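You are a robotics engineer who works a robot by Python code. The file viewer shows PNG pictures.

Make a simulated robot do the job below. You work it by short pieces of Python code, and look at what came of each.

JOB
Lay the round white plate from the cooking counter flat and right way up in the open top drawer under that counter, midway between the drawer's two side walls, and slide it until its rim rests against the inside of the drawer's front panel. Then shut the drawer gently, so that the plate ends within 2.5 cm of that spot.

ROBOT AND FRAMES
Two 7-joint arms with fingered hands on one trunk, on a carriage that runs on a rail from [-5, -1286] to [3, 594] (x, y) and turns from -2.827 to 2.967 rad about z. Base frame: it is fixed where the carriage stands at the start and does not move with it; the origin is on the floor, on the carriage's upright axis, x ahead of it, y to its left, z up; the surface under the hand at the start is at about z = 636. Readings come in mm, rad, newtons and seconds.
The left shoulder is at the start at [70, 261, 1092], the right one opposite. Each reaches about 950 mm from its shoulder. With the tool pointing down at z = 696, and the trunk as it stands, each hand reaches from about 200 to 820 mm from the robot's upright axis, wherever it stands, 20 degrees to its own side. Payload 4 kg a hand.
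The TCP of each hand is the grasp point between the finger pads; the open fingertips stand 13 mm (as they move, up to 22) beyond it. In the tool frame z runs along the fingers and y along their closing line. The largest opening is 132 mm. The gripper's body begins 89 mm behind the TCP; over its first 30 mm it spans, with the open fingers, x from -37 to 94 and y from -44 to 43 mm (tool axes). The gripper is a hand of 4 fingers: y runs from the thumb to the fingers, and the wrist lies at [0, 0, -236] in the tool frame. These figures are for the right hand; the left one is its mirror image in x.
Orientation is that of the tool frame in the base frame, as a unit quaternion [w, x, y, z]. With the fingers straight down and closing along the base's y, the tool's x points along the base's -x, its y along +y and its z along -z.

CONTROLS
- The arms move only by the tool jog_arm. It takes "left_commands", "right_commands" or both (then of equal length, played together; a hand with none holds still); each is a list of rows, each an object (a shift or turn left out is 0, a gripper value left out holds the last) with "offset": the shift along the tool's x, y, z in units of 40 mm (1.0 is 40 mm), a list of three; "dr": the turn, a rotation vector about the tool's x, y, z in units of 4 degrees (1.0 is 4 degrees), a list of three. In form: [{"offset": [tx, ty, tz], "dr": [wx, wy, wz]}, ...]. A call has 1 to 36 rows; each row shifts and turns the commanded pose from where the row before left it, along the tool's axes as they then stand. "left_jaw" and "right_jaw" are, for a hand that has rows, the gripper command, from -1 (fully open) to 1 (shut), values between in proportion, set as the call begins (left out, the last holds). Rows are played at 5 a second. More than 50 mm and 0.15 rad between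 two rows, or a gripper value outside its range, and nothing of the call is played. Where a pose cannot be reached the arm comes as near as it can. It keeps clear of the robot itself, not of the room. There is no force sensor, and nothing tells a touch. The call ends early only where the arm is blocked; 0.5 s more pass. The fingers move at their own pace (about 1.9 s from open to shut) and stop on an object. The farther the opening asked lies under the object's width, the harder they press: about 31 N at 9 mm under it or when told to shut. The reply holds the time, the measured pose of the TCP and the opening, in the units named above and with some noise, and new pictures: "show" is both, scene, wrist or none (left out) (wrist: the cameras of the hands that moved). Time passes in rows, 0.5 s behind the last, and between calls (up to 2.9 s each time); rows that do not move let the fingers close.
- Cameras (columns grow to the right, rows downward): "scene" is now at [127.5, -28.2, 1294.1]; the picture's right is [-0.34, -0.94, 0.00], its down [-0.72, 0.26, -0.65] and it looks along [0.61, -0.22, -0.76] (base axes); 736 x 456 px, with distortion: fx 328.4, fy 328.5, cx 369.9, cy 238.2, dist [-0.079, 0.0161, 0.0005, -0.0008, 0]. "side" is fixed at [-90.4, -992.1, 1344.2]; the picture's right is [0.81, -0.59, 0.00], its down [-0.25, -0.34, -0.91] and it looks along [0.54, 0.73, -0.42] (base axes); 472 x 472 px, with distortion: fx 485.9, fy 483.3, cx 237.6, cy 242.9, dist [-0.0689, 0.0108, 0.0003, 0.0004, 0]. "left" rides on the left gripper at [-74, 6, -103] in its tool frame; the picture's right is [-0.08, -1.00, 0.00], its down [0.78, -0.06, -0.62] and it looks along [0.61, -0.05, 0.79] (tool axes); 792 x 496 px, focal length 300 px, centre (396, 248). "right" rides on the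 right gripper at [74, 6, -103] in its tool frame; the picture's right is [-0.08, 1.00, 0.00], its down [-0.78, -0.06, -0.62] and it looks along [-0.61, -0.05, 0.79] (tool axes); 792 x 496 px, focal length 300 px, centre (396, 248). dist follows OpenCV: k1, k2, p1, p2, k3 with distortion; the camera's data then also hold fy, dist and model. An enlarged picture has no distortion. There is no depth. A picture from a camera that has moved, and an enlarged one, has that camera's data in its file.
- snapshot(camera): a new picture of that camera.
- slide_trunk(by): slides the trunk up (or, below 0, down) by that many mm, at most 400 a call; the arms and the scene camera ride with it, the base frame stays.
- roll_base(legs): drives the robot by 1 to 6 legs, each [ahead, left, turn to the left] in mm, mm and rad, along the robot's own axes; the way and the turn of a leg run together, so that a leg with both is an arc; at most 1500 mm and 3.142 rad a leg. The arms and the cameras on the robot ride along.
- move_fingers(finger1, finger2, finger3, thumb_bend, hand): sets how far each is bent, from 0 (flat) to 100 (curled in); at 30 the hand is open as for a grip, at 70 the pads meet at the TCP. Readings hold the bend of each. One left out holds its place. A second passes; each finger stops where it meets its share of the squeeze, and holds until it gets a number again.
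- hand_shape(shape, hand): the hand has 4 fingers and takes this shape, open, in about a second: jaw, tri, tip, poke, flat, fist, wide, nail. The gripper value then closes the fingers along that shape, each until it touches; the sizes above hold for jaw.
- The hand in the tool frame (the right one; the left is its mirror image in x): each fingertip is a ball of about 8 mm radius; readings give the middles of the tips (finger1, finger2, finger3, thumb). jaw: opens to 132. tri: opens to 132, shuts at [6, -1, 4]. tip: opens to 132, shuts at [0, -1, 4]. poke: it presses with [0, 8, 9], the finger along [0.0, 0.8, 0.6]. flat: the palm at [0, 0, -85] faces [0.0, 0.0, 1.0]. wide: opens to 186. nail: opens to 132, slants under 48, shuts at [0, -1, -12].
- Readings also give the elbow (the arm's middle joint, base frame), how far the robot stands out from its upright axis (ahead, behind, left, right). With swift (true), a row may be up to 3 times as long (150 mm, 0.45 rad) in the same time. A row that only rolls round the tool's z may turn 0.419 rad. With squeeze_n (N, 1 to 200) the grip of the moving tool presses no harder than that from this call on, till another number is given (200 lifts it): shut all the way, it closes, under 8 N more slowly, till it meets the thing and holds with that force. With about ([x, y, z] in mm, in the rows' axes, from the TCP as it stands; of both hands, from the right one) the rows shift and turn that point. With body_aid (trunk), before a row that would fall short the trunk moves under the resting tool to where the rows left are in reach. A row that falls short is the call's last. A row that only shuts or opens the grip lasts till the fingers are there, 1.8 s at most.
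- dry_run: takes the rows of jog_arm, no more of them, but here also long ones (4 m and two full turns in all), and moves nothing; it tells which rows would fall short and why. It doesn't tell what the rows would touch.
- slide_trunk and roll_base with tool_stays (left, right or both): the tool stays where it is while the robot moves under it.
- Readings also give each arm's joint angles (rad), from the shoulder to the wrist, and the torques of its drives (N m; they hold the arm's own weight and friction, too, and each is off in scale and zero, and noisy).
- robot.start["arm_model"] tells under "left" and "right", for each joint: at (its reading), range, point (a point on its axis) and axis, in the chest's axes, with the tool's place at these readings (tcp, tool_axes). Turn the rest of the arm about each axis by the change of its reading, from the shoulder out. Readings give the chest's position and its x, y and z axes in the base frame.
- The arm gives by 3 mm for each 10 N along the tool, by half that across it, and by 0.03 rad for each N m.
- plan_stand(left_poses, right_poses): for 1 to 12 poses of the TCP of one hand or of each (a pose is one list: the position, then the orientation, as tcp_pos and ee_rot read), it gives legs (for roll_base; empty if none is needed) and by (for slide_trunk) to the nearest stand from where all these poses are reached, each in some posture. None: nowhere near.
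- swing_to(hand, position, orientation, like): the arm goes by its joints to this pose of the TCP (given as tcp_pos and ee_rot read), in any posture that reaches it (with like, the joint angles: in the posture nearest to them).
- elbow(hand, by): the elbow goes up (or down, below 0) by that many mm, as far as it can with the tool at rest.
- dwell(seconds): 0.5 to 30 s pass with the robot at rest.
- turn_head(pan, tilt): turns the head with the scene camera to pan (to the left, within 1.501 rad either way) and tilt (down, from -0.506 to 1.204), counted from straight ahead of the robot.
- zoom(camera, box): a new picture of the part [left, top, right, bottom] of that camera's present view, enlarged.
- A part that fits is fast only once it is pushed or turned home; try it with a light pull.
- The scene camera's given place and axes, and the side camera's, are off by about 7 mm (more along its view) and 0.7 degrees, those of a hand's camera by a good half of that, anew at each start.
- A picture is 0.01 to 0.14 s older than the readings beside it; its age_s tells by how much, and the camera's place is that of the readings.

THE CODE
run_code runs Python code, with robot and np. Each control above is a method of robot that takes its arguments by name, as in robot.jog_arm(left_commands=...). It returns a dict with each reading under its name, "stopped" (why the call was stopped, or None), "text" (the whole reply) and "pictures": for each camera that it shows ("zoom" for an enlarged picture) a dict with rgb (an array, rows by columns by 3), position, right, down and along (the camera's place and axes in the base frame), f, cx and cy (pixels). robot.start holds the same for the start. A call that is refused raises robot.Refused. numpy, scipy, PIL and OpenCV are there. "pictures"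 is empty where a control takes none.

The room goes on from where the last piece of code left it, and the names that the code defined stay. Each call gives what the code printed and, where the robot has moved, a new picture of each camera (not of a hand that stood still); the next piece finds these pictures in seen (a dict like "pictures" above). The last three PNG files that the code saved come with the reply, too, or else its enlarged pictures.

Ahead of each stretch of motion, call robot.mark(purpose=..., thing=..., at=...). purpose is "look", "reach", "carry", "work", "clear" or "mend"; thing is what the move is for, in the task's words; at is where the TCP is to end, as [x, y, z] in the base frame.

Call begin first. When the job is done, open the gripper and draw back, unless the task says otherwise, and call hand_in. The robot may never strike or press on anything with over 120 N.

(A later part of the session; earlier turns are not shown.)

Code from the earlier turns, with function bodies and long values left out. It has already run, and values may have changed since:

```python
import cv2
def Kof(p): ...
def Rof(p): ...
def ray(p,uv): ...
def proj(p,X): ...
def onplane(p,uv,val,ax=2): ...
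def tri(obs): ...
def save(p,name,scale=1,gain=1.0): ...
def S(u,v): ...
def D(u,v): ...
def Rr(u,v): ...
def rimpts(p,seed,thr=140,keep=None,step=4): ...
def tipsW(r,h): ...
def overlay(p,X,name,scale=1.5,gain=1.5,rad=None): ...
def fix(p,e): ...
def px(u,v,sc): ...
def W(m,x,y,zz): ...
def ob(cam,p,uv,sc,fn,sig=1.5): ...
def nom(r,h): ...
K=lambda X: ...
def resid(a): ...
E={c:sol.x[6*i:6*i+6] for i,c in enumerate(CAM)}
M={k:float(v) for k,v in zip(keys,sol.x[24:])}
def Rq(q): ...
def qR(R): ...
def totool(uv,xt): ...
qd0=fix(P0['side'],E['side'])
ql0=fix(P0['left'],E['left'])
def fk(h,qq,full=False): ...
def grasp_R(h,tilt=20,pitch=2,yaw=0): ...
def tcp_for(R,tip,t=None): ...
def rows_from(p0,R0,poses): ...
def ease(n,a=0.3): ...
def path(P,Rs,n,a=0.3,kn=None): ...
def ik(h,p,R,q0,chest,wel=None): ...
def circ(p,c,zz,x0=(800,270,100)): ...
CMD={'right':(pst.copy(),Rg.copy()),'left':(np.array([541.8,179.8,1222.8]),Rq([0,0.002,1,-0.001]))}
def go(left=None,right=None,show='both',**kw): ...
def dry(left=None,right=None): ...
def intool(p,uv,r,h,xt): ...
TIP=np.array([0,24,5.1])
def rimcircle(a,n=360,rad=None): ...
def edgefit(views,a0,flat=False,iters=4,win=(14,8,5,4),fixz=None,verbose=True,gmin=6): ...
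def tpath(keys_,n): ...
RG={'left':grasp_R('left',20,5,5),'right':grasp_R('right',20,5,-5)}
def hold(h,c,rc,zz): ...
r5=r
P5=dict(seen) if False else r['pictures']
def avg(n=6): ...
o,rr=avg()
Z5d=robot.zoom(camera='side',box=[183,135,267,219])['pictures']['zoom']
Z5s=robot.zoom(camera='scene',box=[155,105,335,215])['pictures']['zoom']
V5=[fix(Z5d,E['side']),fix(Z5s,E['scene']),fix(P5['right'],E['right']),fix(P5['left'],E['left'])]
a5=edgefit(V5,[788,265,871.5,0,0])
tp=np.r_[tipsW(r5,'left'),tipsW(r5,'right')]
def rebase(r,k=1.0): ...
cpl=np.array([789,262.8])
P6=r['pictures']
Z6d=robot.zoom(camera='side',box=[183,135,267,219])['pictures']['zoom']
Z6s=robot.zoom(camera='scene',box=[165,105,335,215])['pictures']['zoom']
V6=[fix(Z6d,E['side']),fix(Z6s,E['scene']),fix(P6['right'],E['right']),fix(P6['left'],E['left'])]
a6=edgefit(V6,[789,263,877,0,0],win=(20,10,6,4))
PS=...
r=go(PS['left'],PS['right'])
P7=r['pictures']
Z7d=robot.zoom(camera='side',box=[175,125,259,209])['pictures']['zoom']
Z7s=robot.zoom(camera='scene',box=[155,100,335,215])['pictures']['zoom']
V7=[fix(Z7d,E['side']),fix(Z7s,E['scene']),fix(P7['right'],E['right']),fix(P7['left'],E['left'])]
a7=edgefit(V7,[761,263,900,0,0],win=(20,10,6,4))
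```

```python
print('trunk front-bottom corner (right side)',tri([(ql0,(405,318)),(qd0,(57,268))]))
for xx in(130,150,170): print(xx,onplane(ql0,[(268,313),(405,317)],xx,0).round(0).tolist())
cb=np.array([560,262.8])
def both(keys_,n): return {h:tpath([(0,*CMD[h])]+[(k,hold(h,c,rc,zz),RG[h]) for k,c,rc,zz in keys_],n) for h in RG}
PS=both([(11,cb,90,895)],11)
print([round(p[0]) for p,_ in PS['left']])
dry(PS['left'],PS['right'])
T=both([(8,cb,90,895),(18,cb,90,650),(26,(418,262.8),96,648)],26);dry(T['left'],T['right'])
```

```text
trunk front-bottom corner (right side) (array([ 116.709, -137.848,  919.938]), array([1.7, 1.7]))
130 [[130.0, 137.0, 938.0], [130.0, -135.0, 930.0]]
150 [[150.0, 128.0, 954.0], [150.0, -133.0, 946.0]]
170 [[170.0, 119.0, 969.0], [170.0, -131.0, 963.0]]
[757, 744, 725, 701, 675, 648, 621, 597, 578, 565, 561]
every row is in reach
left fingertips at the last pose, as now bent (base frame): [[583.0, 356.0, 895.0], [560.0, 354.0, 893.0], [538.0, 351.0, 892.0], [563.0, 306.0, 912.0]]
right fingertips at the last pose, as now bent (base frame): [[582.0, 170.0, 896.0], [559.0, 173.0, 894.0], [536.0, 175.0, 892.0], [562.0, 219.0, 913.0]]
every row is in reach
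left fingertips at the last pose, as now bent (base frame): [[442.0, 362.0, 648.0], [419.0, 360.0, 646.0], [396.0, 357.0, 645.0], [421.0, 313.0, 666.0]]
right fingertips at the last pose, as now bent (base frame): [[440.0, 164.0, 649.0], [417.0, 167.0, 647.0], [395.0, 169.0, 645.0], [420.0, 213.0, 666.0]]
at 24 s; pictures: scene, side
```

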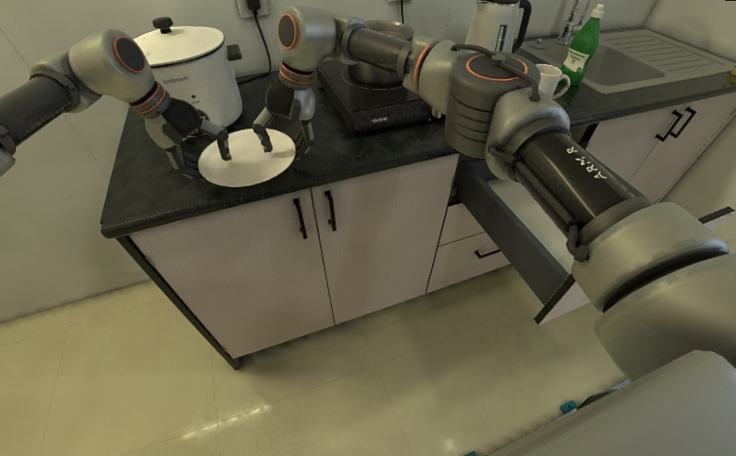

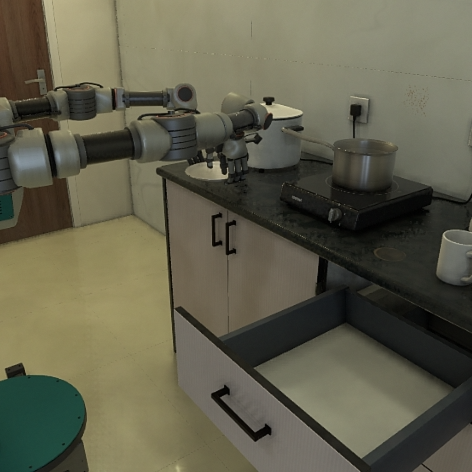

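```python
PS=both([(12,cb,90,895)],12)
robot.mark(purpose='carry',thing='round white plate',at=[560,-427,908])
r=go(PS['left'],PS['right'],show='wrist')
r8=r;P8=r['pictures']
a8=edgefit([fix(P8['right'],E['right']),fix(P8['left'],E['left'])],[561,262,908,0,0],win=(8,6,4,4),gmin=4)
if r['stopped'] is None and np.abs(a8[:3]-[561,262,908]).max()<5 and np.abs(a8[3:]).max()<0.05:
    r=robot.roll_base(legs=[[0,-759,0]]);print(r['text']);r9=r
```

```text
left tcp [560.1, 333.1, 906.2] err [-0.6  1.1 -1.8] [0.04 0.07 0.07] 
  tips [[581.6, 356.5, 894.5], [559.2, 354.5, 893.5], [536.3, 352.0, 891.0], [561.5, 308.0, 913.2]] 
  tool [[-22.4, 24.8, 5.5], [0.1, 24.5, 4.7], [23.3, 24.2, 5.3], [0.2, -26.0, 1.9]] [60.0, 60.0, 60.0, 60.0] 
  q [1.749, 0.6, -1.768, 1.649, -1.347, 1.117, -0.494] tau [21.41, -3.32, 9.9, -1.63, 1.14, -0.48, 0.21] elbow [392.5, 713.0, 1151.4]
right tcp [562.0, 194.2, 907.5] err [ 1.3  0.6 -0.5] [ 0.07 -0.05 -0.08] 
  tips [[584.1, 170.1, 896.0], [561.1, 173.0, 893.7], [537.6, 174.2, 892.2], [564.0, 219.1, 913.8]] 
  tool [[23.0, 25.4, 5.2], [-0.2, 24.7, 5.7], [-23.8, 25.3, 4.9], [0.3, -25.6, 2.6]] [60.0, 60.0, 60.0, 60.0] 
  q [1.707, 0.611, -1.707, 1.649, -1.377, 1.155, -0.497] tau [19.94, -1.0, 11.64, -1.01, 1.24, -0.52, 0.12] elbow [388.9, -184.1, 1140.2]
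t 26.7 stopped None chest [1.8, 267.2, 1102.7]
plate [559.1 261.4 908. ] tilt deg [-0.5 -1.7] n [87, 94] mad 0.24
t: 49.1
left_tcp_pos: [557.7, -435.5, 905.8]
left_ee_rot: [0.049, -0.035, 0.983, -0.171]
left_grip_width: 33.3
left_shape: jaw
left_bend: [60.0, 60.0, 60.0, 60.0]
left_fingertips: [[-22.4, 24.8, 5.5], [0.1, 24.5, 4.7], [23.3, 24.2, 5.3], [0.2, -26.0, 1.9]]
left_joint angles: [1.749, 0.6, -1.768, 1.648, -1.346, 1.117, -0.494]
left_joint torques: [21.81, -2.81, 9.82, -1.37, 1.08, -0.6, 0.23]
left_elbow: [393.1, -57.7, 1151.7]
right_tcp_pos: [557.0, -574.7, 906.5]
right_ee_rot: [-0.172, 0.983, -0.035, 0.05]
right_grip_width: 33.5
right_shape: jaw
right_bend: [60.0, 60.0, 60.0, 60.0]
right_fingertips: [[23.0, 25.4, 5.2], [0.1, 24.5, 6.0], [-23.8, 25.3, 4.9], [0.3, -25.6, 2.6]]
right_joint angles: [1.707, 0.611, -1.707, 1.648, -1.377, 1.155, -0.499]
right_joint torques: [20.07, -1.01, 11.57, -1.24, 1.16, -0.6, 0.15]
right_elbow: [388.5, -951.6, 1143.0]
trunk travel left (down, up): [-579.0, 361.0]
robot x, y, heading: [-1.5, -500.8, -0.003]
stands out: [645.0, 219.0, 1306.0, 994.0]
chest position: [-2.6, -502.1, 1101.0]
chest axes: [[1.0, -0.0045, -0.0003], [0.0045, 1.0, 0.0001], [0.0003, -0.0001, 1.0]]
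head pan, tilt: [-0.349, 0.869]
at 49 s; pictures: scene, right, left, side
```

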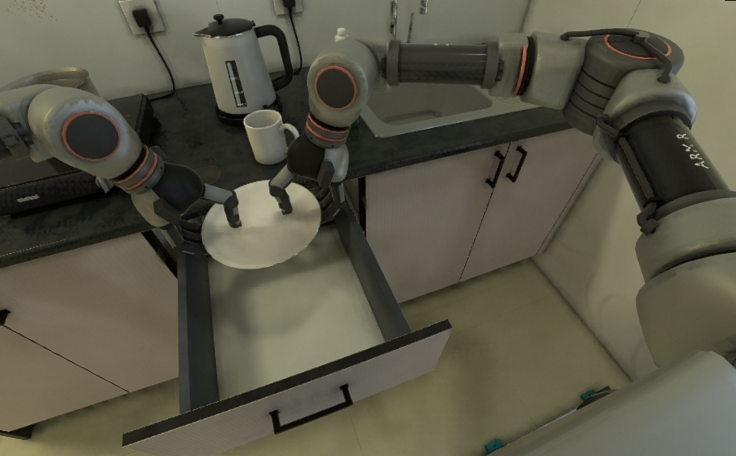

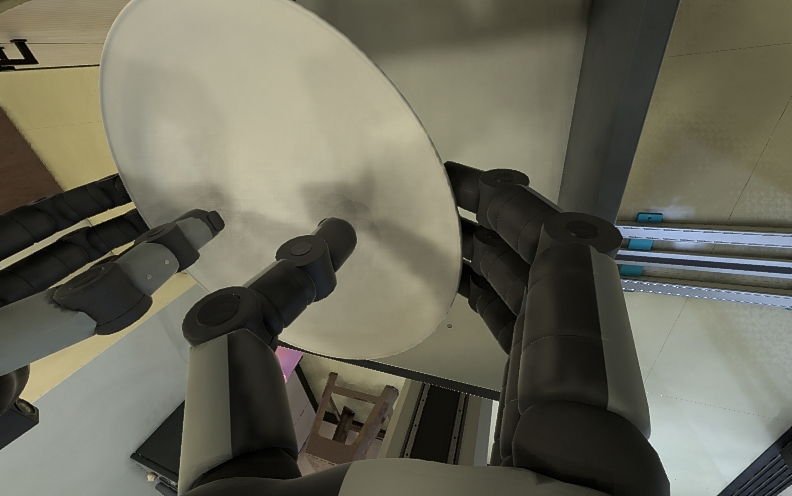

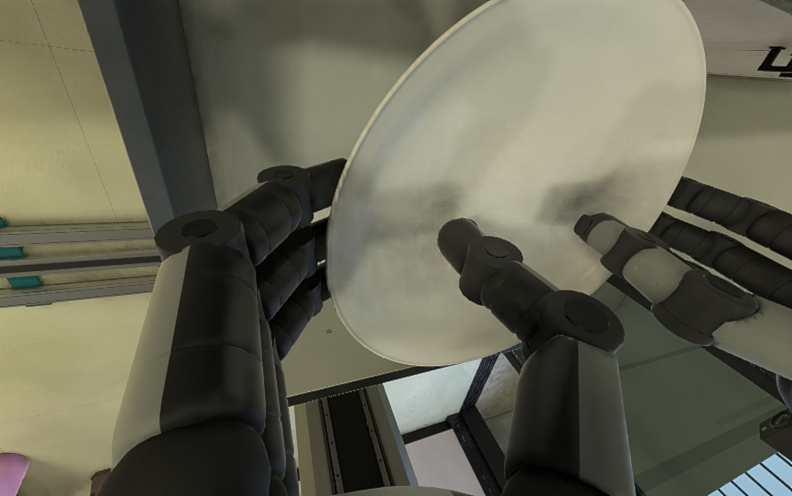

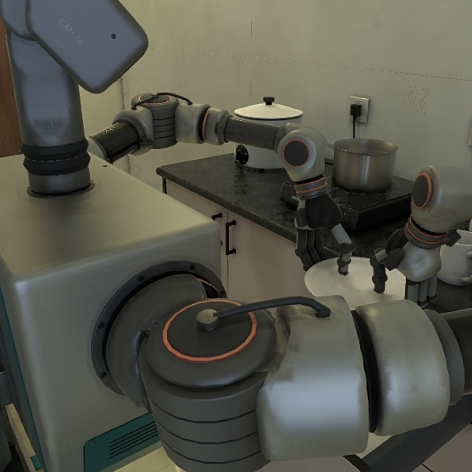

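```python
P9=dict(seen)
def drawer_lines(m,dx=0):
    xi=m['xo']+m['th']+dx;xo=m['xo']+dx;xb=m['xb']+dx;L=[]
    for sg in(1,-1):
        L+=[((xi,m['yc']+sg*m['wf'],m['zf']),(xb,m['yc']+sg*m['wf'],m['zf'])),((xi,m['yc']+sg*m['wi'],m['zw']),(xb,m['yc']+sg*m['wi'],m['zw'])),((xi,m['yc']+sg*m['wo'],m['zw']),(xb,m['yc']+sg*m['wo'],m['zw']))]
    L+=[((xi,m['yc']-m['wf'],m['zf']),(xi,m['yc']+m['wf'],m['zf'])),((xi,m['yc']-m['hw'],m['zt']),(xi,m['yc']+m['hw'],m['zt'])),((xo,m['yc']-m['hw'],m['zt']),(xo,m['yc']+m['hw'],m['zt'])),((xb,m['yc']-m['wf'],m['zf']),(xb,m['yc']+m['wf'],m['zf']))]
    return np.concatenate([np.linspace(W(m,*a),W(m,*b),25) for a,b in L])
DL=drawer_lines(M)
Z9s=robot.zoom(camera='scene',box=[100,170,470,456])['pictures']['zoom']
overlay(fix(Z9s,E['scene']),DL,'a.png',2,1.7);overlay(fix(P9['right'],E['right']),DL,'b.png',1.6,1.8);overlay(fix(P9['left'],E['left']),DL,'c.png',1.6,1.8)
a9=edgefit([fix(P9['right'],E['right']),fix(P9['left'],E['left'])],[557,-506,907,0,0],win=(8,6,4,4),gmin=4)
```

```text
plate [ 555.2 -506.8  909.1] tilt deg [-0.1 -1.5] n [64, 121] mad 0.31
at 49 s; pictures: a.png, b.png, c.png
```

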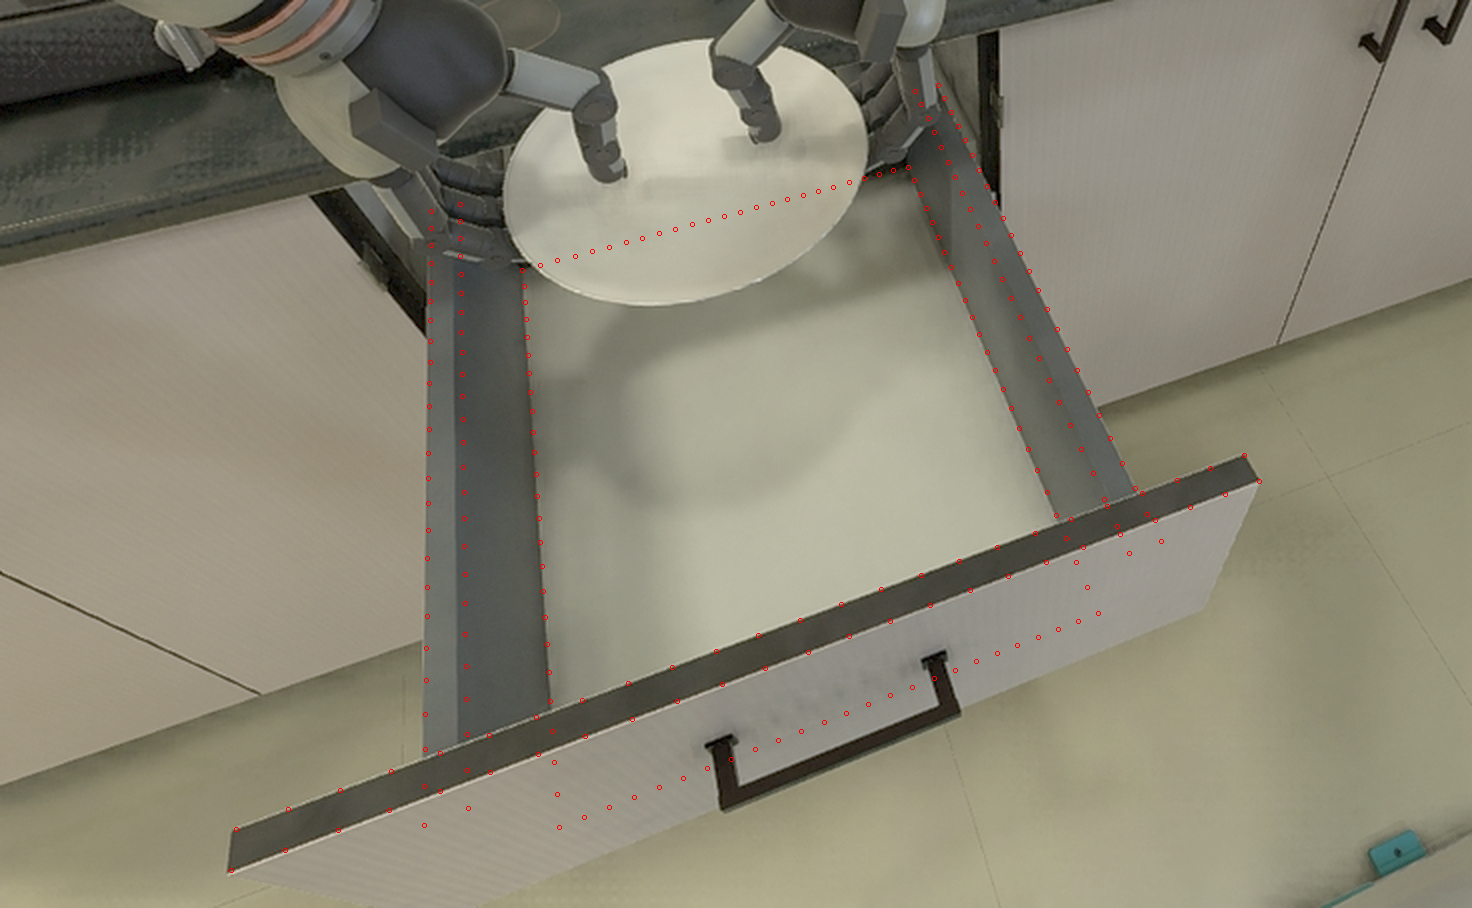

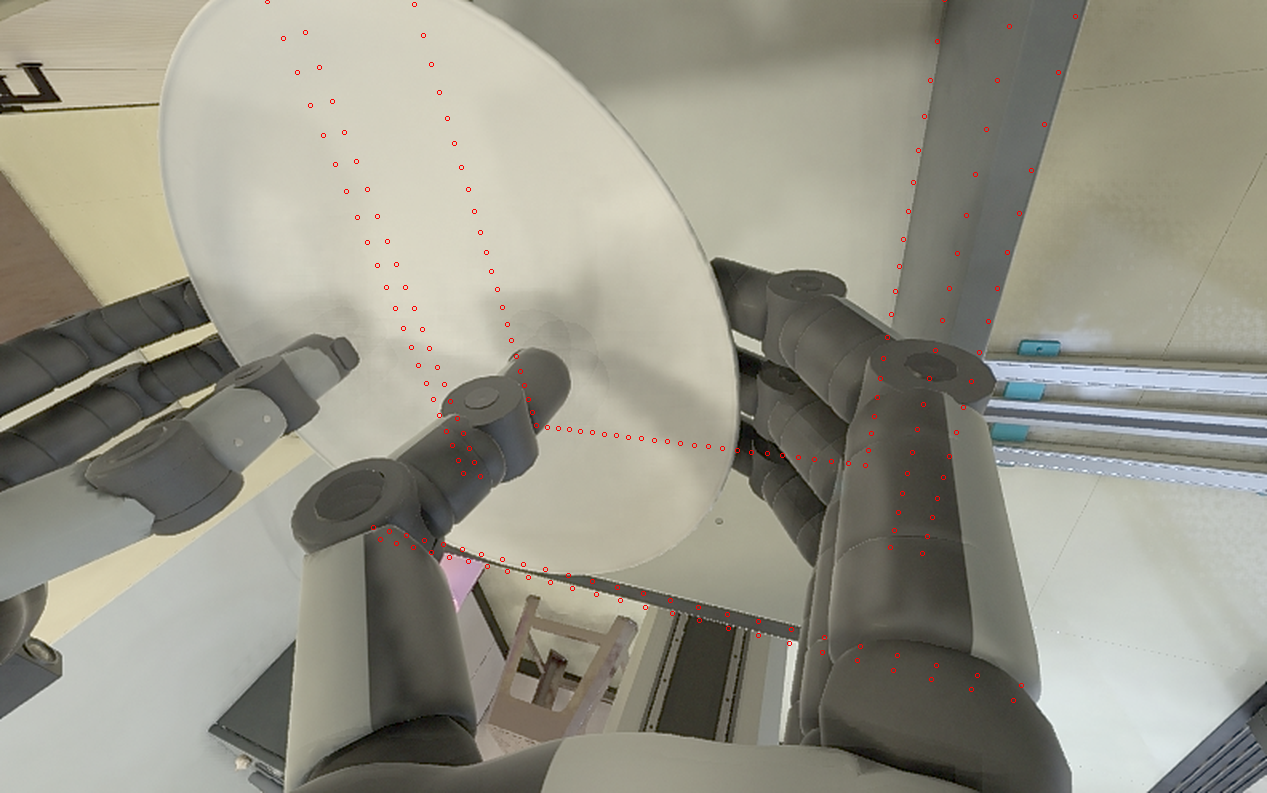

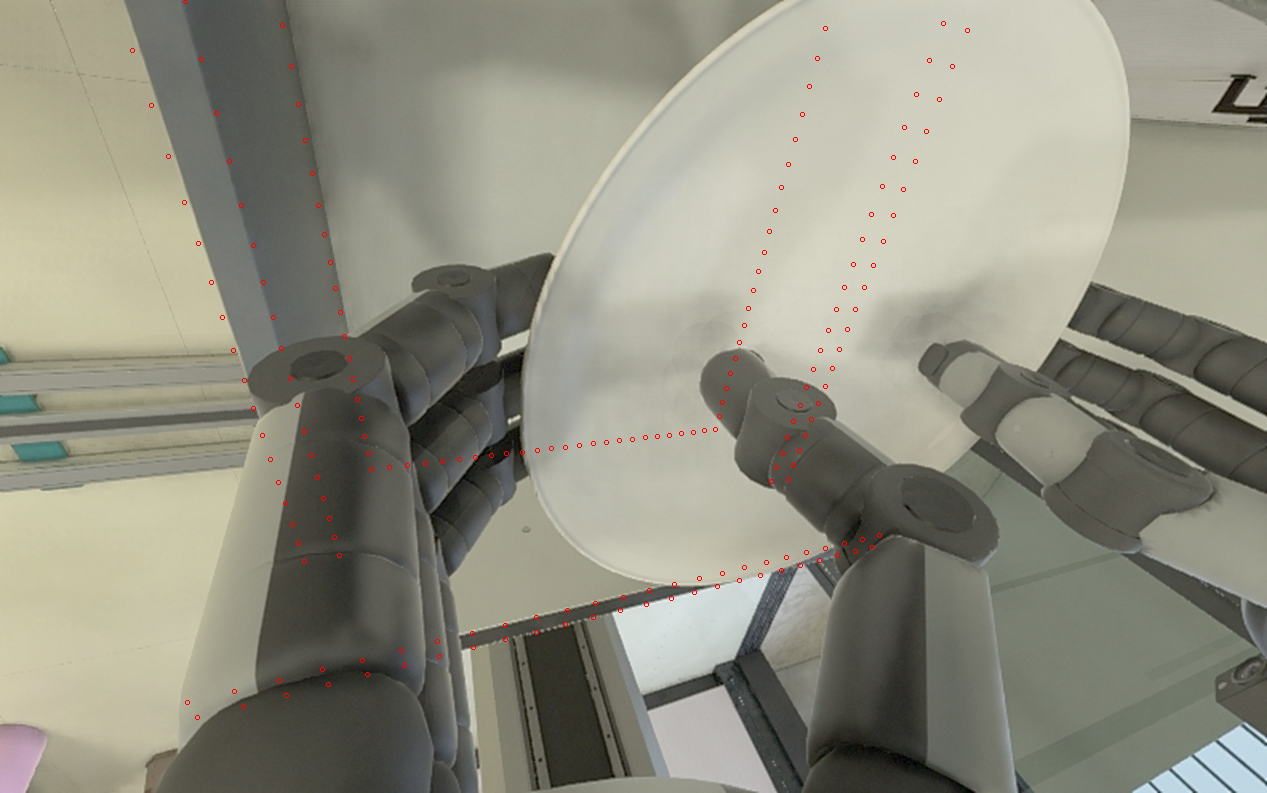

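```python
qL=fix(P9['left'],E['left']);qR_=fix(P9['right'],E['right'])
def edge_x(p,v,u0,u1):
    g=cv2.GaussianBlur(cv2.cvtColor(p['rgb'],cv2.COLOR_RGB2GRAY).astype(np.float32),(0,0),1.0)
    row=g[v,u0:u1];gr=np.abs(np.gradient(row));k=gr.argmax();k=min(max(k,1),len(gr)-2)
    d=(gr[k-1]-gr[k+1])/(2*(gr[k-1]-2*gr[k]+gr[k+1])+1e-9);return (u0+k+d,v)
lo=[edge_x(qL,v,u-10,u+10) for v,u in((20,86),(100,113),(190,144))];lf=[edge_x(qL,v,u-10,u+10) for v,u in((20,181),(100,197),(180,212))]
ro=[edge_x(qR_,v,u-10,u+10) for v,u in((20,673),(100,648),(190,623))];rf=[edge_x(qR_,v,u-10,u+10) for v,u in((20,586),(100,573),(180,561))]
A=onplane(qL,lo,729);B=onplane(qR_,ro,729);C=onplane(qL,lf,637);D_=onplane(qR_,rf,637)
print(A.round(1),B.round(1),C.round(1),D_.round(1),'mid',(A[:,1]+B[:,1])/2,(C[:,1]+D_[:,1])/2,sep='\n')
ch=np.array(r9['chest position'],float)
def armpts(h,qq):
    tcp,Rt,P,Ax=fk(h,qq,True);P=P+ch
    fa=P[4]+Ax[4]*((P[5]-P[4])@Ax[4]);u=(fa-P[5])/np.linalg.norm(fa-P[5])
    return dict(wrist=P[5],fore_end=fa,cap=P[5]+u*100,elbow=P[3])
for h in RG:
    qq=np.array(r9[h+'_joint angles'])
    for c,zz in(((550,-499),649),((480,-499),649),((418,-499),647)):
        qq,e=ik(h,hold(h,c,95,zz),RG[h],qq,ch);print(h,c,qq,{k:v.round(0).tolist() for k,v in armpts(h,qq).items()})
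```

```text
[[ 617.5 -292.3  729. ]
 [ 573.8 -292.   729. ]
 [ 509.3 -291.1  729. ]]
[[ 622.  -707.3  729. ]
 [ 576.6 -707.   729. ]
 [ 509.3 -706.6  729. ]]
[[ 627.3 -328.3  637. ]
 [ 564.4 -327.5  637. ]
 [ 483.4 -326.6  637. ]]
[[ 631.7 -670.1  637. ]
 [ 566.9 -671.4  637. ]
 [ 483.5 -670.7  637. ]]
mid
[-499.813 -499.501 -498.828]
[-499.216 -499.431 -498.671]
left (550, -499) [ 1.377  0.537 -1.919  1.485 -1.595  0.768 -0.559] {'wrist': [524.0, -346.0, 883.0], 'fore_end': [577.0, -309.0, 876.0], 'cap': [606.0, -289.0, 873.0], 'elbow': [394.0, -76.0, 1026.0]}
left (480, -499) [ 1.386  0.595 -1.946  1.729 -1.804  0.772 -0.289] {'wrist': [454.0, -346.0, 883.0], 'fore_end': [515.0, -323.0, 882.0], 'cap': [548.0, -311.0, 882.0], 'elbow': [385.0, -56.0, 1030.0]}
left (418, -499) [ 1.356  0.63  -1.941  1.924 -2.002  0.824 -0.061] {'wrist': [392.0, -346.0, 881.0], 'fore_end': [456.0, -337.0, 886.0], 'cap': [491.0, -332.0, 888.0], 'elbow': [376.0, -45.0, 1022.0]}
right (550, -499) [ 1.34   0.533 -1.86   1.479 -1.634  0.807 -0.55 ] {'wrist': [524.0, -652.0, 883.0], 'fore_end': [577.0, -689.0, 876.0], 'cap': [606.0, -709.0, 873.0], 'elbow': [393.0, -927.0, 1015.0]}
right (480, -499) [ 1.343  0.594 -1.885  1.725 -1.829  0.813 -0.29 ] {'wrist': [454.0, -652.0, 883.0], 'fore_end': [515.0, -675.0, 882.0], 'cap': [548.0, -687.0, 882.0], 'elbow': [382.0, -947.0, 1018.0]}
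right (418, -499) [ 1.313  0.628 -1.886  1.919 -2.014  0.863 -0.072] {'wrist': [392.0, -652.0, 881.0], 'fore_end': [456.0, -662.0, 885.0], 'cap': [491.0, -667.0, 887.0], 'elbow': [373.0, -958.0, 1010.0]}
at 49 s; pictures: none, as the robot has not moved
```

```python
off=np.mean([np.array(r9[h+'_tcp_pos'])-CMD[h][0] for h in RG],0);print(off)
for h in RG: CMD[h]=(CMD[h][0]+off,CMD[h][1])
cd=np.array([520,-497.7])
PS=both([(10,cd+(3,0),90,690),(15,cd,90,650)],15)
print([round((p+R@TIP)[2]) for p,R in PS['left']])
t=robot.dry_run(left_commands=rows_from(*CMD['left'],PS['left']),right_commands=rows_from(*CMD['right'],PS['right']))['text'];print(t)
if 'every row is in reach' in t:
    robot.mark(purpose='carry',thing='round white plate',at=PS['left'][-1][0].round(0).tolist())
    r=go(PS['left'],PS['right']);r10=r;P10=r['pictures']
    a10=edgefit([fix(P10['right'],E['right']),fix(P10['left'],E['left'])],[519,-499,665,0,0],win=(8,6,4,4),gmin=3)
```

```text
[  -3.335 -767.9     -1.801]
[888, 876, 856, 832, 805, 777, 750, 725, 705, 690, 679, 668, 659, 652, 650]
every row is in reach
left fingertips at the last pose, as now bent (base frame): [[543.0, -403.0, 652.0], [520.0, -405.0, 650.0], [497.0, -408.0, 648.0], [522.0, -453.0, 669.0]]
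right fingertips at the last pose, as now bent (base frame): [[542.0, -591.0, 653.0], [519.0, -588.0, 651.0], [496.0, -587.0, 649.0], [521.0, -542.0, 670.0]]
left tcp [521.1, -426.7, 661.2] err [ 0.4  1.8 -1.8] [ 0.04  0.16 -0.06] 
  tips [[542.6, -403.3, 649.5], [520.0, -404.7, 647.1], [497.3, -407.7, 646.0], [522.5, -451.8, 668.2]] 
  tool [[-22.4, 24.8, 5.5], [0.4, 25.5, 5.8], [23.3, 24.2, 5.3], [0.2, -26.0, 1.9]] [60.0, 60.0, 60.0, 60.0] 
  q [1.382, 0.559, -1.941, 1.588, -1.686, 0.757, -0.436] tau [21.49, -1.97, 8.75, 1.72, 0.89, -0.52, 0.28] elbow [392.3, -70.5, 1032.9]
right tcp [519.4, -567.6, 663.5] err [-1.3 -0.7  0.5] [0.07 0.04 0.05] 
  tips [[541.5, -591.7, 651.9], [518.2, -589.5, 649.3], [495.0, -587.7, 648.2], [521.3, -542.7, 669.8]] 
  tool [[23.0, 25.4, 5.2], [-0.5, 25.5, 5.8], [-23.8, 25.3, 4.9], [0.3, -25.6, 2.6]] [60.0, 60.0, 60.0, 60.0] 
  q [1.349, 0.545, -1.887, 1.583, -1.714, 0.796, -0.428] tau [19.05, -0.53, 10.81, 1.72, 1.15, -0.7, 0.06] elbow [389.7, -931.8, 1020.9]
t 52.6 stopped None chest [-3.3, -501.7, 1106.3]
plate [ 519.3 -498.7  663.5] tilt deg [-0.5 -1.4] n [85, 108] mad 0.35
at 53 s; pictures: scene, right, left, side
```

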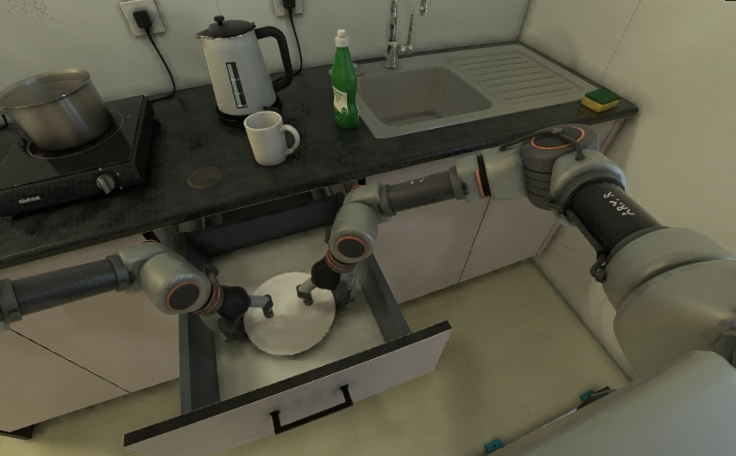

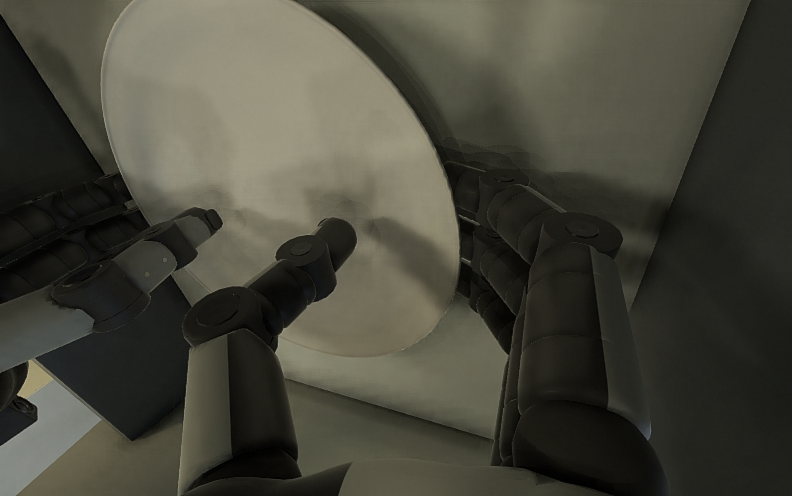

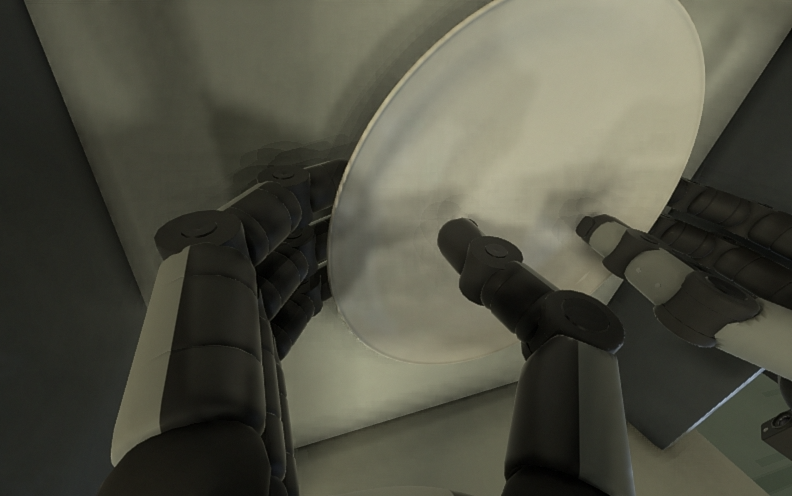

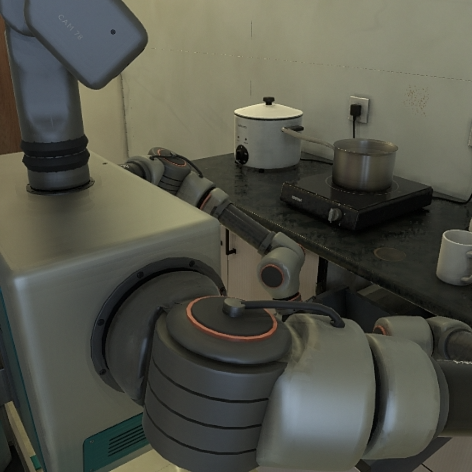

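```python
qL=fix(P10['left'],E['left']);qR_=fix(P10['right'],E['right'])
def edge_y(p,u,v0,v1):
    g=cv2.GaussianBlur(cv2.cvtColor(p['rgb'],cv2.COLOR_RGB2GRAY).astype(np.float32),(0,0),1.0)
    row=g[v0:v1,u];gr=np.abs(np.gradient(row));k=gr.argmax();k=min(max(k,1),len(gr)-2)
    d=(gr[k-1]-gr[k+1])/(2*(gr[k-1]-2*gr[k]+gr[k+1])+1e-9);return (u,v0+k+d)
LL=[edge_x(qL,v,u-9,u+9) for v,u in((20,32),(120,72),(220,111),(290,138))]
LR=[edge_x(qL,v,u-9,u+9) for v,u in((50,778),(100,744),(160,704))]
RL_=[edge_x(qR_,v,u-9,u+9) for v,u in((30,16),(90,55),(150,93))]
RRr=[edge_x(qR_,v,u-9,u+9) for v,u in((20,742),(120,704),(220,666),(290,639))]
LF=[edge_y(qL,u,v-7,v+7) for u,v in((310,444),(400,417),(500,387))]
RF=[edge_y(qR_,u,v-7,v+7) for u,v in((300,383),(400,412),(480,435))]
for zz in(633,636,639):
    print(zz,'left edge',onplane(qL,LL,zz)[:,1].round(1),onplane(qR_,RL_,zz)[:,1].round(1),'right edge',onplane(qL,LR,zz)[:,1].round(1),onplane(qR_,RRr,zz)[:,1].round(1),'front',onplane(qL,LF,zz)[:,0].round(1),onplane(qR_,RF,zz)[:,0].round(1))
Za=robot.zoom(camera='left',box=[200,280,792,496])['pictures']['zoom']
overlay(qL,DL,'a.png',1.6,2.2);overlay(qR_,DL,'b.png',1.6,2.2)
```

```text
633 left edge [-324.1 -323.8 -323.5 -323.3] [-320.8 -320.6 -320.3] right edge [-680.1 -679.8 -679.8] [-672.9 -672.7 -670.2 -672.1] front [310.6 310.4 309.9] [319.2 318.  317.4]
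636 left edge [-325.4 -325.2 -324.9 -324.7] [-327.5 -327.3 -327. ] right edge [-673.2 -672.8 -672.8] [-671.6 -671.4 -669.1 -670.8] front [316.9 316.7 316.3] [325.2 324.  323.5]
639 left edge [-326.8 -326.5 -326.2 -326. ] [-334.2 -334.  -333.7] right edge [-666.2 -665.9 -665.9] [-670.4 -670.2 -667.9 -669.6] front [323.3 323.1 322.7] [331.2 330.1 329.5]
at 53 s; pictures: a.png, b.png
```

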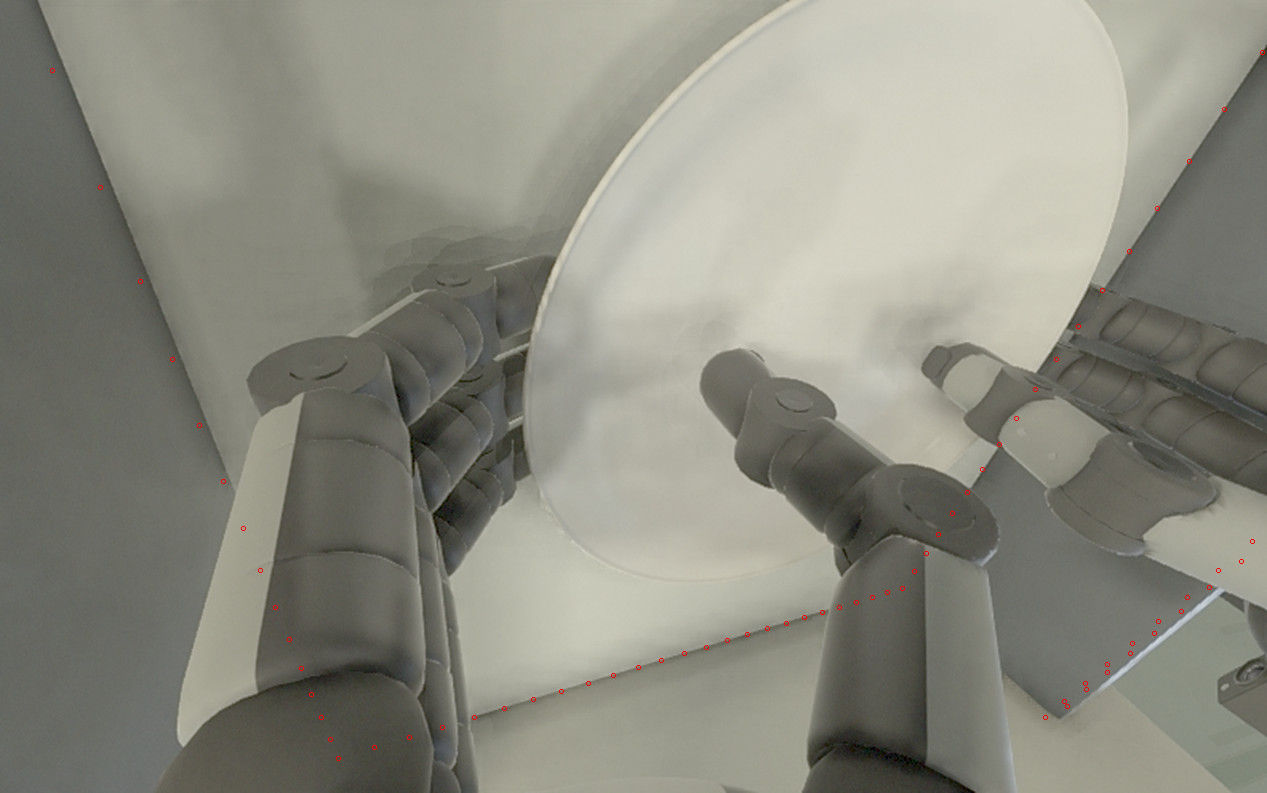

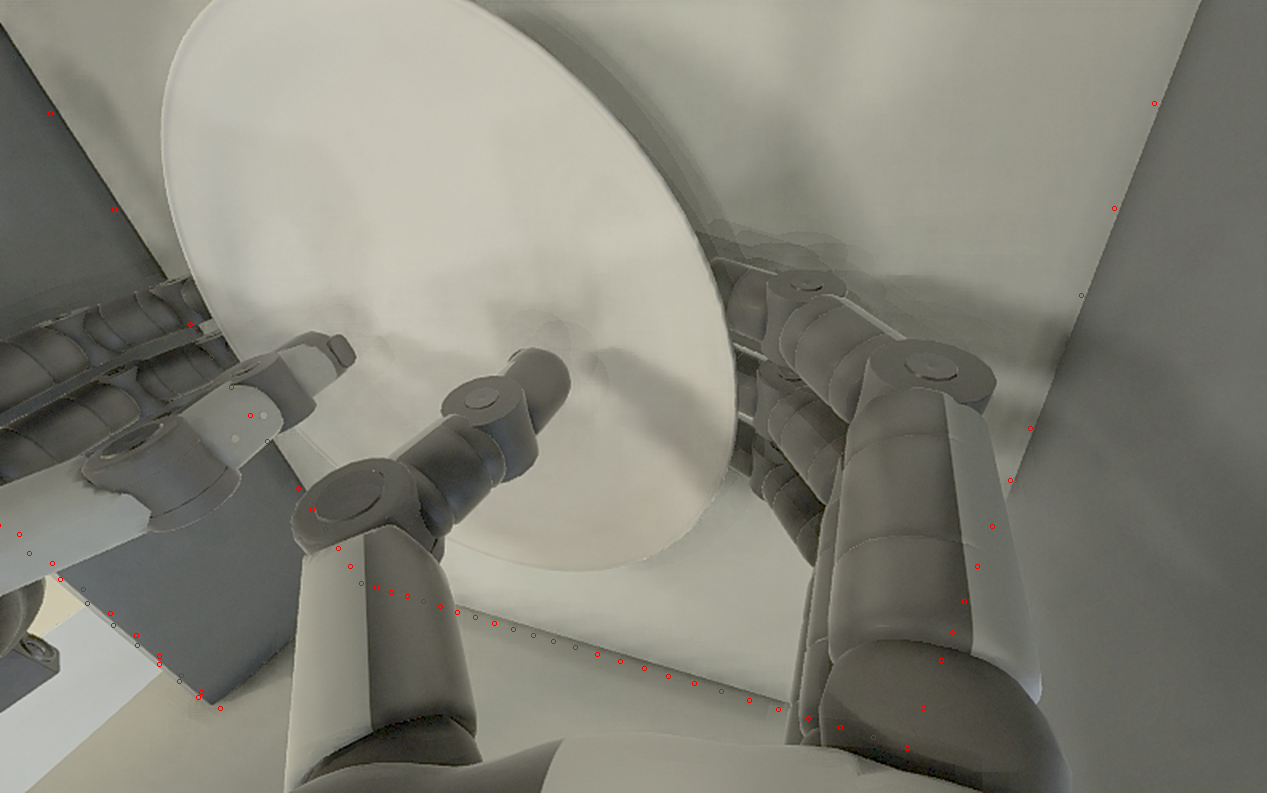

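```python
ZT={'left':649.3,'right':647.2}
def both2(keys_,n): return {h:tpath([(0,*CMD[h])]+[(k,hold(h,c,rc,ZT[h]+dz),RG[h]) for k,c,rc,dz in keys_],n) for h in RG}
cd=np.array([520,-498.0])
PS=both2([(5,cd,96.8,0)],5)
robot.mark(purpose='carry',thing='round white plate',at=PS['left'][-1][0].round(0).tolist())
r=go(PS['left'],PS['right']);r11=r;P11=r['pictures']
V=[fix(P11['right'],E['right']),fix(P11['left'],E['left'])]
a11=edgefit(V,[519,-499,657,0,0],win=(8,6,4,4),gmin=3)
for v in V: edgefit([v],a11,win=(5,4,4,3),gmin=3)
```

```text
left tcp [520.6, -421.0, 662.4] err [-0.1  1.   0.1] [ 0.04  0.16 -0.06] 
  tips [[542.1, -397.6, 650.7], [519.7, -400.2, 649.2], [496.8, -402.0, 647.2], [522.0, -446.1, 669.4]] 
  tool [[-22.4, 24.8, 5.5], [0.2, 24.1, 5.3], [23.3, 24.2, 5.3], [0.2, -26.0, 1.9]] [60.0, 60.0, 60.0, 60.0] 
  q [1.381, 0.572, -1.941, 1.593, -1.682, 0.756, -0.449] tau [21.0, -1.43, 8.64, 0.95, 0.93, -0.34, 0.2] elbow [392.2, -64.9, 1031.3]
right tcp [520.1, -573.7, 660.4] err [-0.6  0.3  0.2] [0.07 0.04 0.05] 
  tips [[542.2, -597.8, 648.8], [519.8, -595.0, 647.1], [495.7, -593.8, 645.1], [522.0, -548.8, 666.7]] 
  tool [[23.0, 25.4, 5.2], [0.4, 24.6, 5.3], [-23.8, 25.3, 4.9], [0.3, -25.6, 2.6]] [60.0, 60.0, 60.0, 60.0] 
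  q [1.344, 0.557, -1.888, 1.581, -1.71, 0.789, -0.445] tau [20.01, 0.53, 10.2, 1.98, 0.92, -0.42, 0.09] elbow [387.3, -938.5, 1018.8]
t 53.9 stopped None chest [-3.2, -501.6, 1106.3]
plate [ 519.9 -500.1  657.7] tilt deg [ 0.4 -0.3] n [103, 104] mad 0.29
plate [ 520.  -499.5  656.6] tilt deg [ 1.  -0.2] n [105] mad 0.1
plate [ 518.  -499.8  657.1] tilt deg [-0.2 -1. ] n [110] mad 0.1
at 54 s; pictures: scene, right, left, side
```

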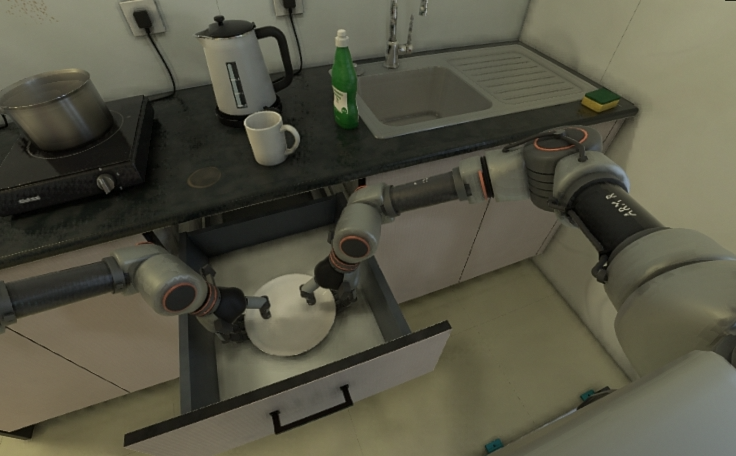

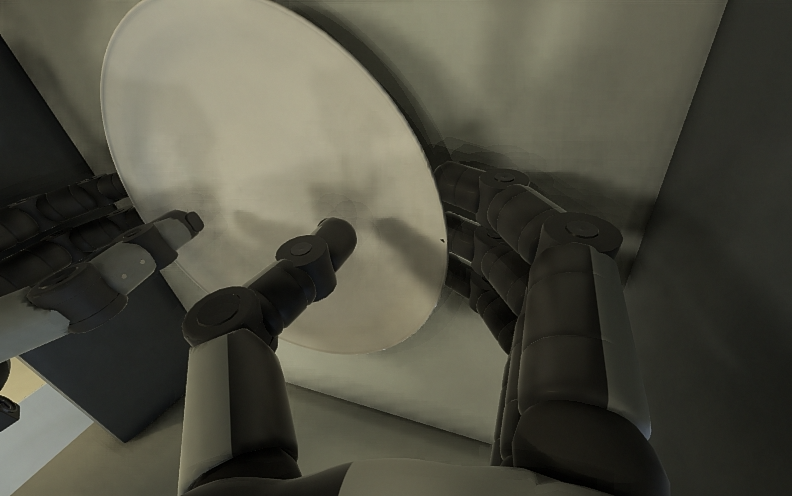

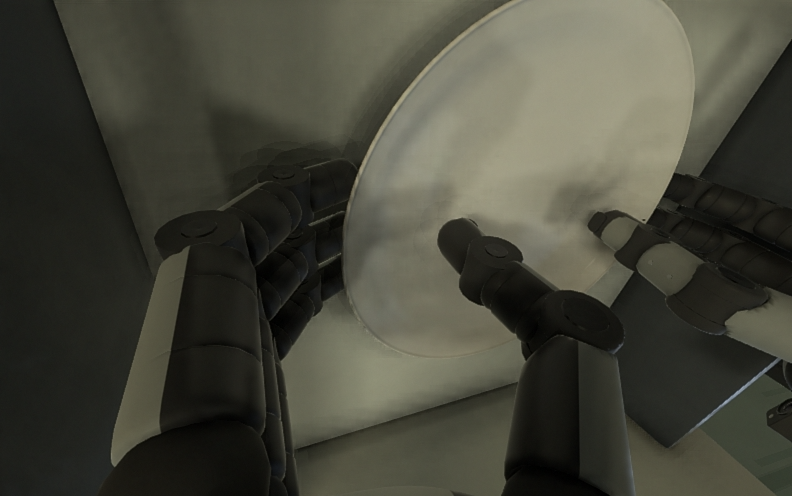

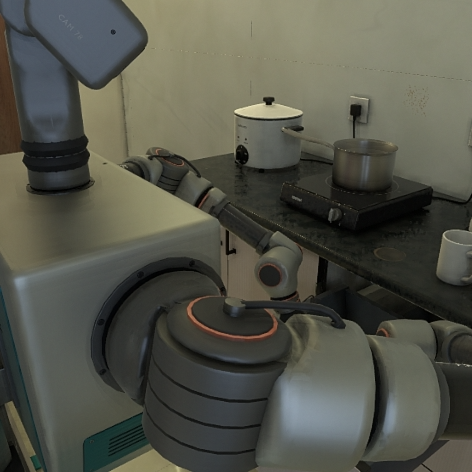

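```python
cf=np.array([417.5,-496.8])
PS=both2([(2,cd+(-5,0),96.0,-0.3),(9,cf+(12,0),96.0,-0.5),(13,cf,96.0,-0.5)],13)
print([round((p+R@TIP)[0]) for p,R in PS['left']])
robot.mark(purpose='work',thing='round white plate',at=PS['left'][-1][0].round(0).tolist())
r=go(PS['left'],PS['right']);r12=r;P12=r['pictures']
V=[fix(P12['right'],E['right']),fix(P12['left'],E['left'])]
a12=edgefit(V,[418,-498,657,0,0],win=(12,6,4,4),gmin=3)
for v in V: edgefit([v],a12,win=(5,4,4,3),gmin=3)
Z12l=robot.zoom(camera='left',box=[290,250,550,420])['pictures']['zoom']
Z12r=robot.zoom(camera='right',box=[250,250,510,420])['pictures']['zoom']
Z12s=robot.zoom(camera='scene',box=[110,260,470,456])['pictures']['zoom']
save(Z12l,'a.png',1.3,2.2);save(Z12r,'b.png',1.3,2.2);overlay(fix(Z12s,E['scene']),DL,'c.png',1.8,1.7)
```

```text
[518, 515, 508, 496, 481, 465, 450, 437, 430, 425, 421, 419, 418]
left tcp [416.4, -419.3, 660.9] err [-1.8  2.3 -0.9] [ 0.04  0.16 -0.06] 
  tips [[437.9, -395.9, 649.2], [415.5, -398.5, 647.7], [392.6, -400.3, 645.7], [417.8, -444.4, 667.9]] 
  tool [[-22.4, 24.8, 5.5], [0.2, 24.1, 5.3], [23.3, 24.2, 5.3], [0.2, -26.0, 1.9]] [60.0, 60.0, 60.0, 60.0] 
  q [1.4, 0.628, -1.995, 1.936, -1.995, 0.792, -0.038] tau [18.41, -2.37, 7.83, 2.54, 0.97, -0.51, 0.24] elbow [381.2, -47.4, 1033.0]
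right tcp [417.6, -570.8, 658.9] err [-0.6  1.2 -0.8] [0.07 0.04 0.05] 
  tips [[439.7, -594.9, 647.3], [417.3, -592.1, 645.6], [394.8, -589.8, 644.3], [419.5, -545.9, 665.2]] 
  tool [[23.0, 25.4, 5.2], [0.4, 24.6, 5.3], [-22.3, 24.0, 4.8], [0.3, -25.6, 2.6]] [60.0, 60.0, 61.0, 60.0] 
  q [1.347, 0.611, -1.93, 1.92, -2.007, 0.836, -0.049] tau [16.12, 0.64, 8.86, 3.46, 1.14, -0.5, 0.15] elbow [380.7, -953.9, 1015.0]
t 57.0 stopped None chest [-1.5, -501.2, 1100.5]
plate [ 421.6 -498.6  657.7] tilt deg [ 0.2 -0.2] n [115, 113] mad 0.49
plate [ 422.1 -498.4  656.6] tilt deg [ 0.7 -0.5] n [126] mad 0.14
plate [ 419.2 -497.9  658. ] tilt deg [ 0. -1.] n [106] mad 0.08
at 57 s; pictures: scene, right, left, side, a.png, b.png, c.png
```

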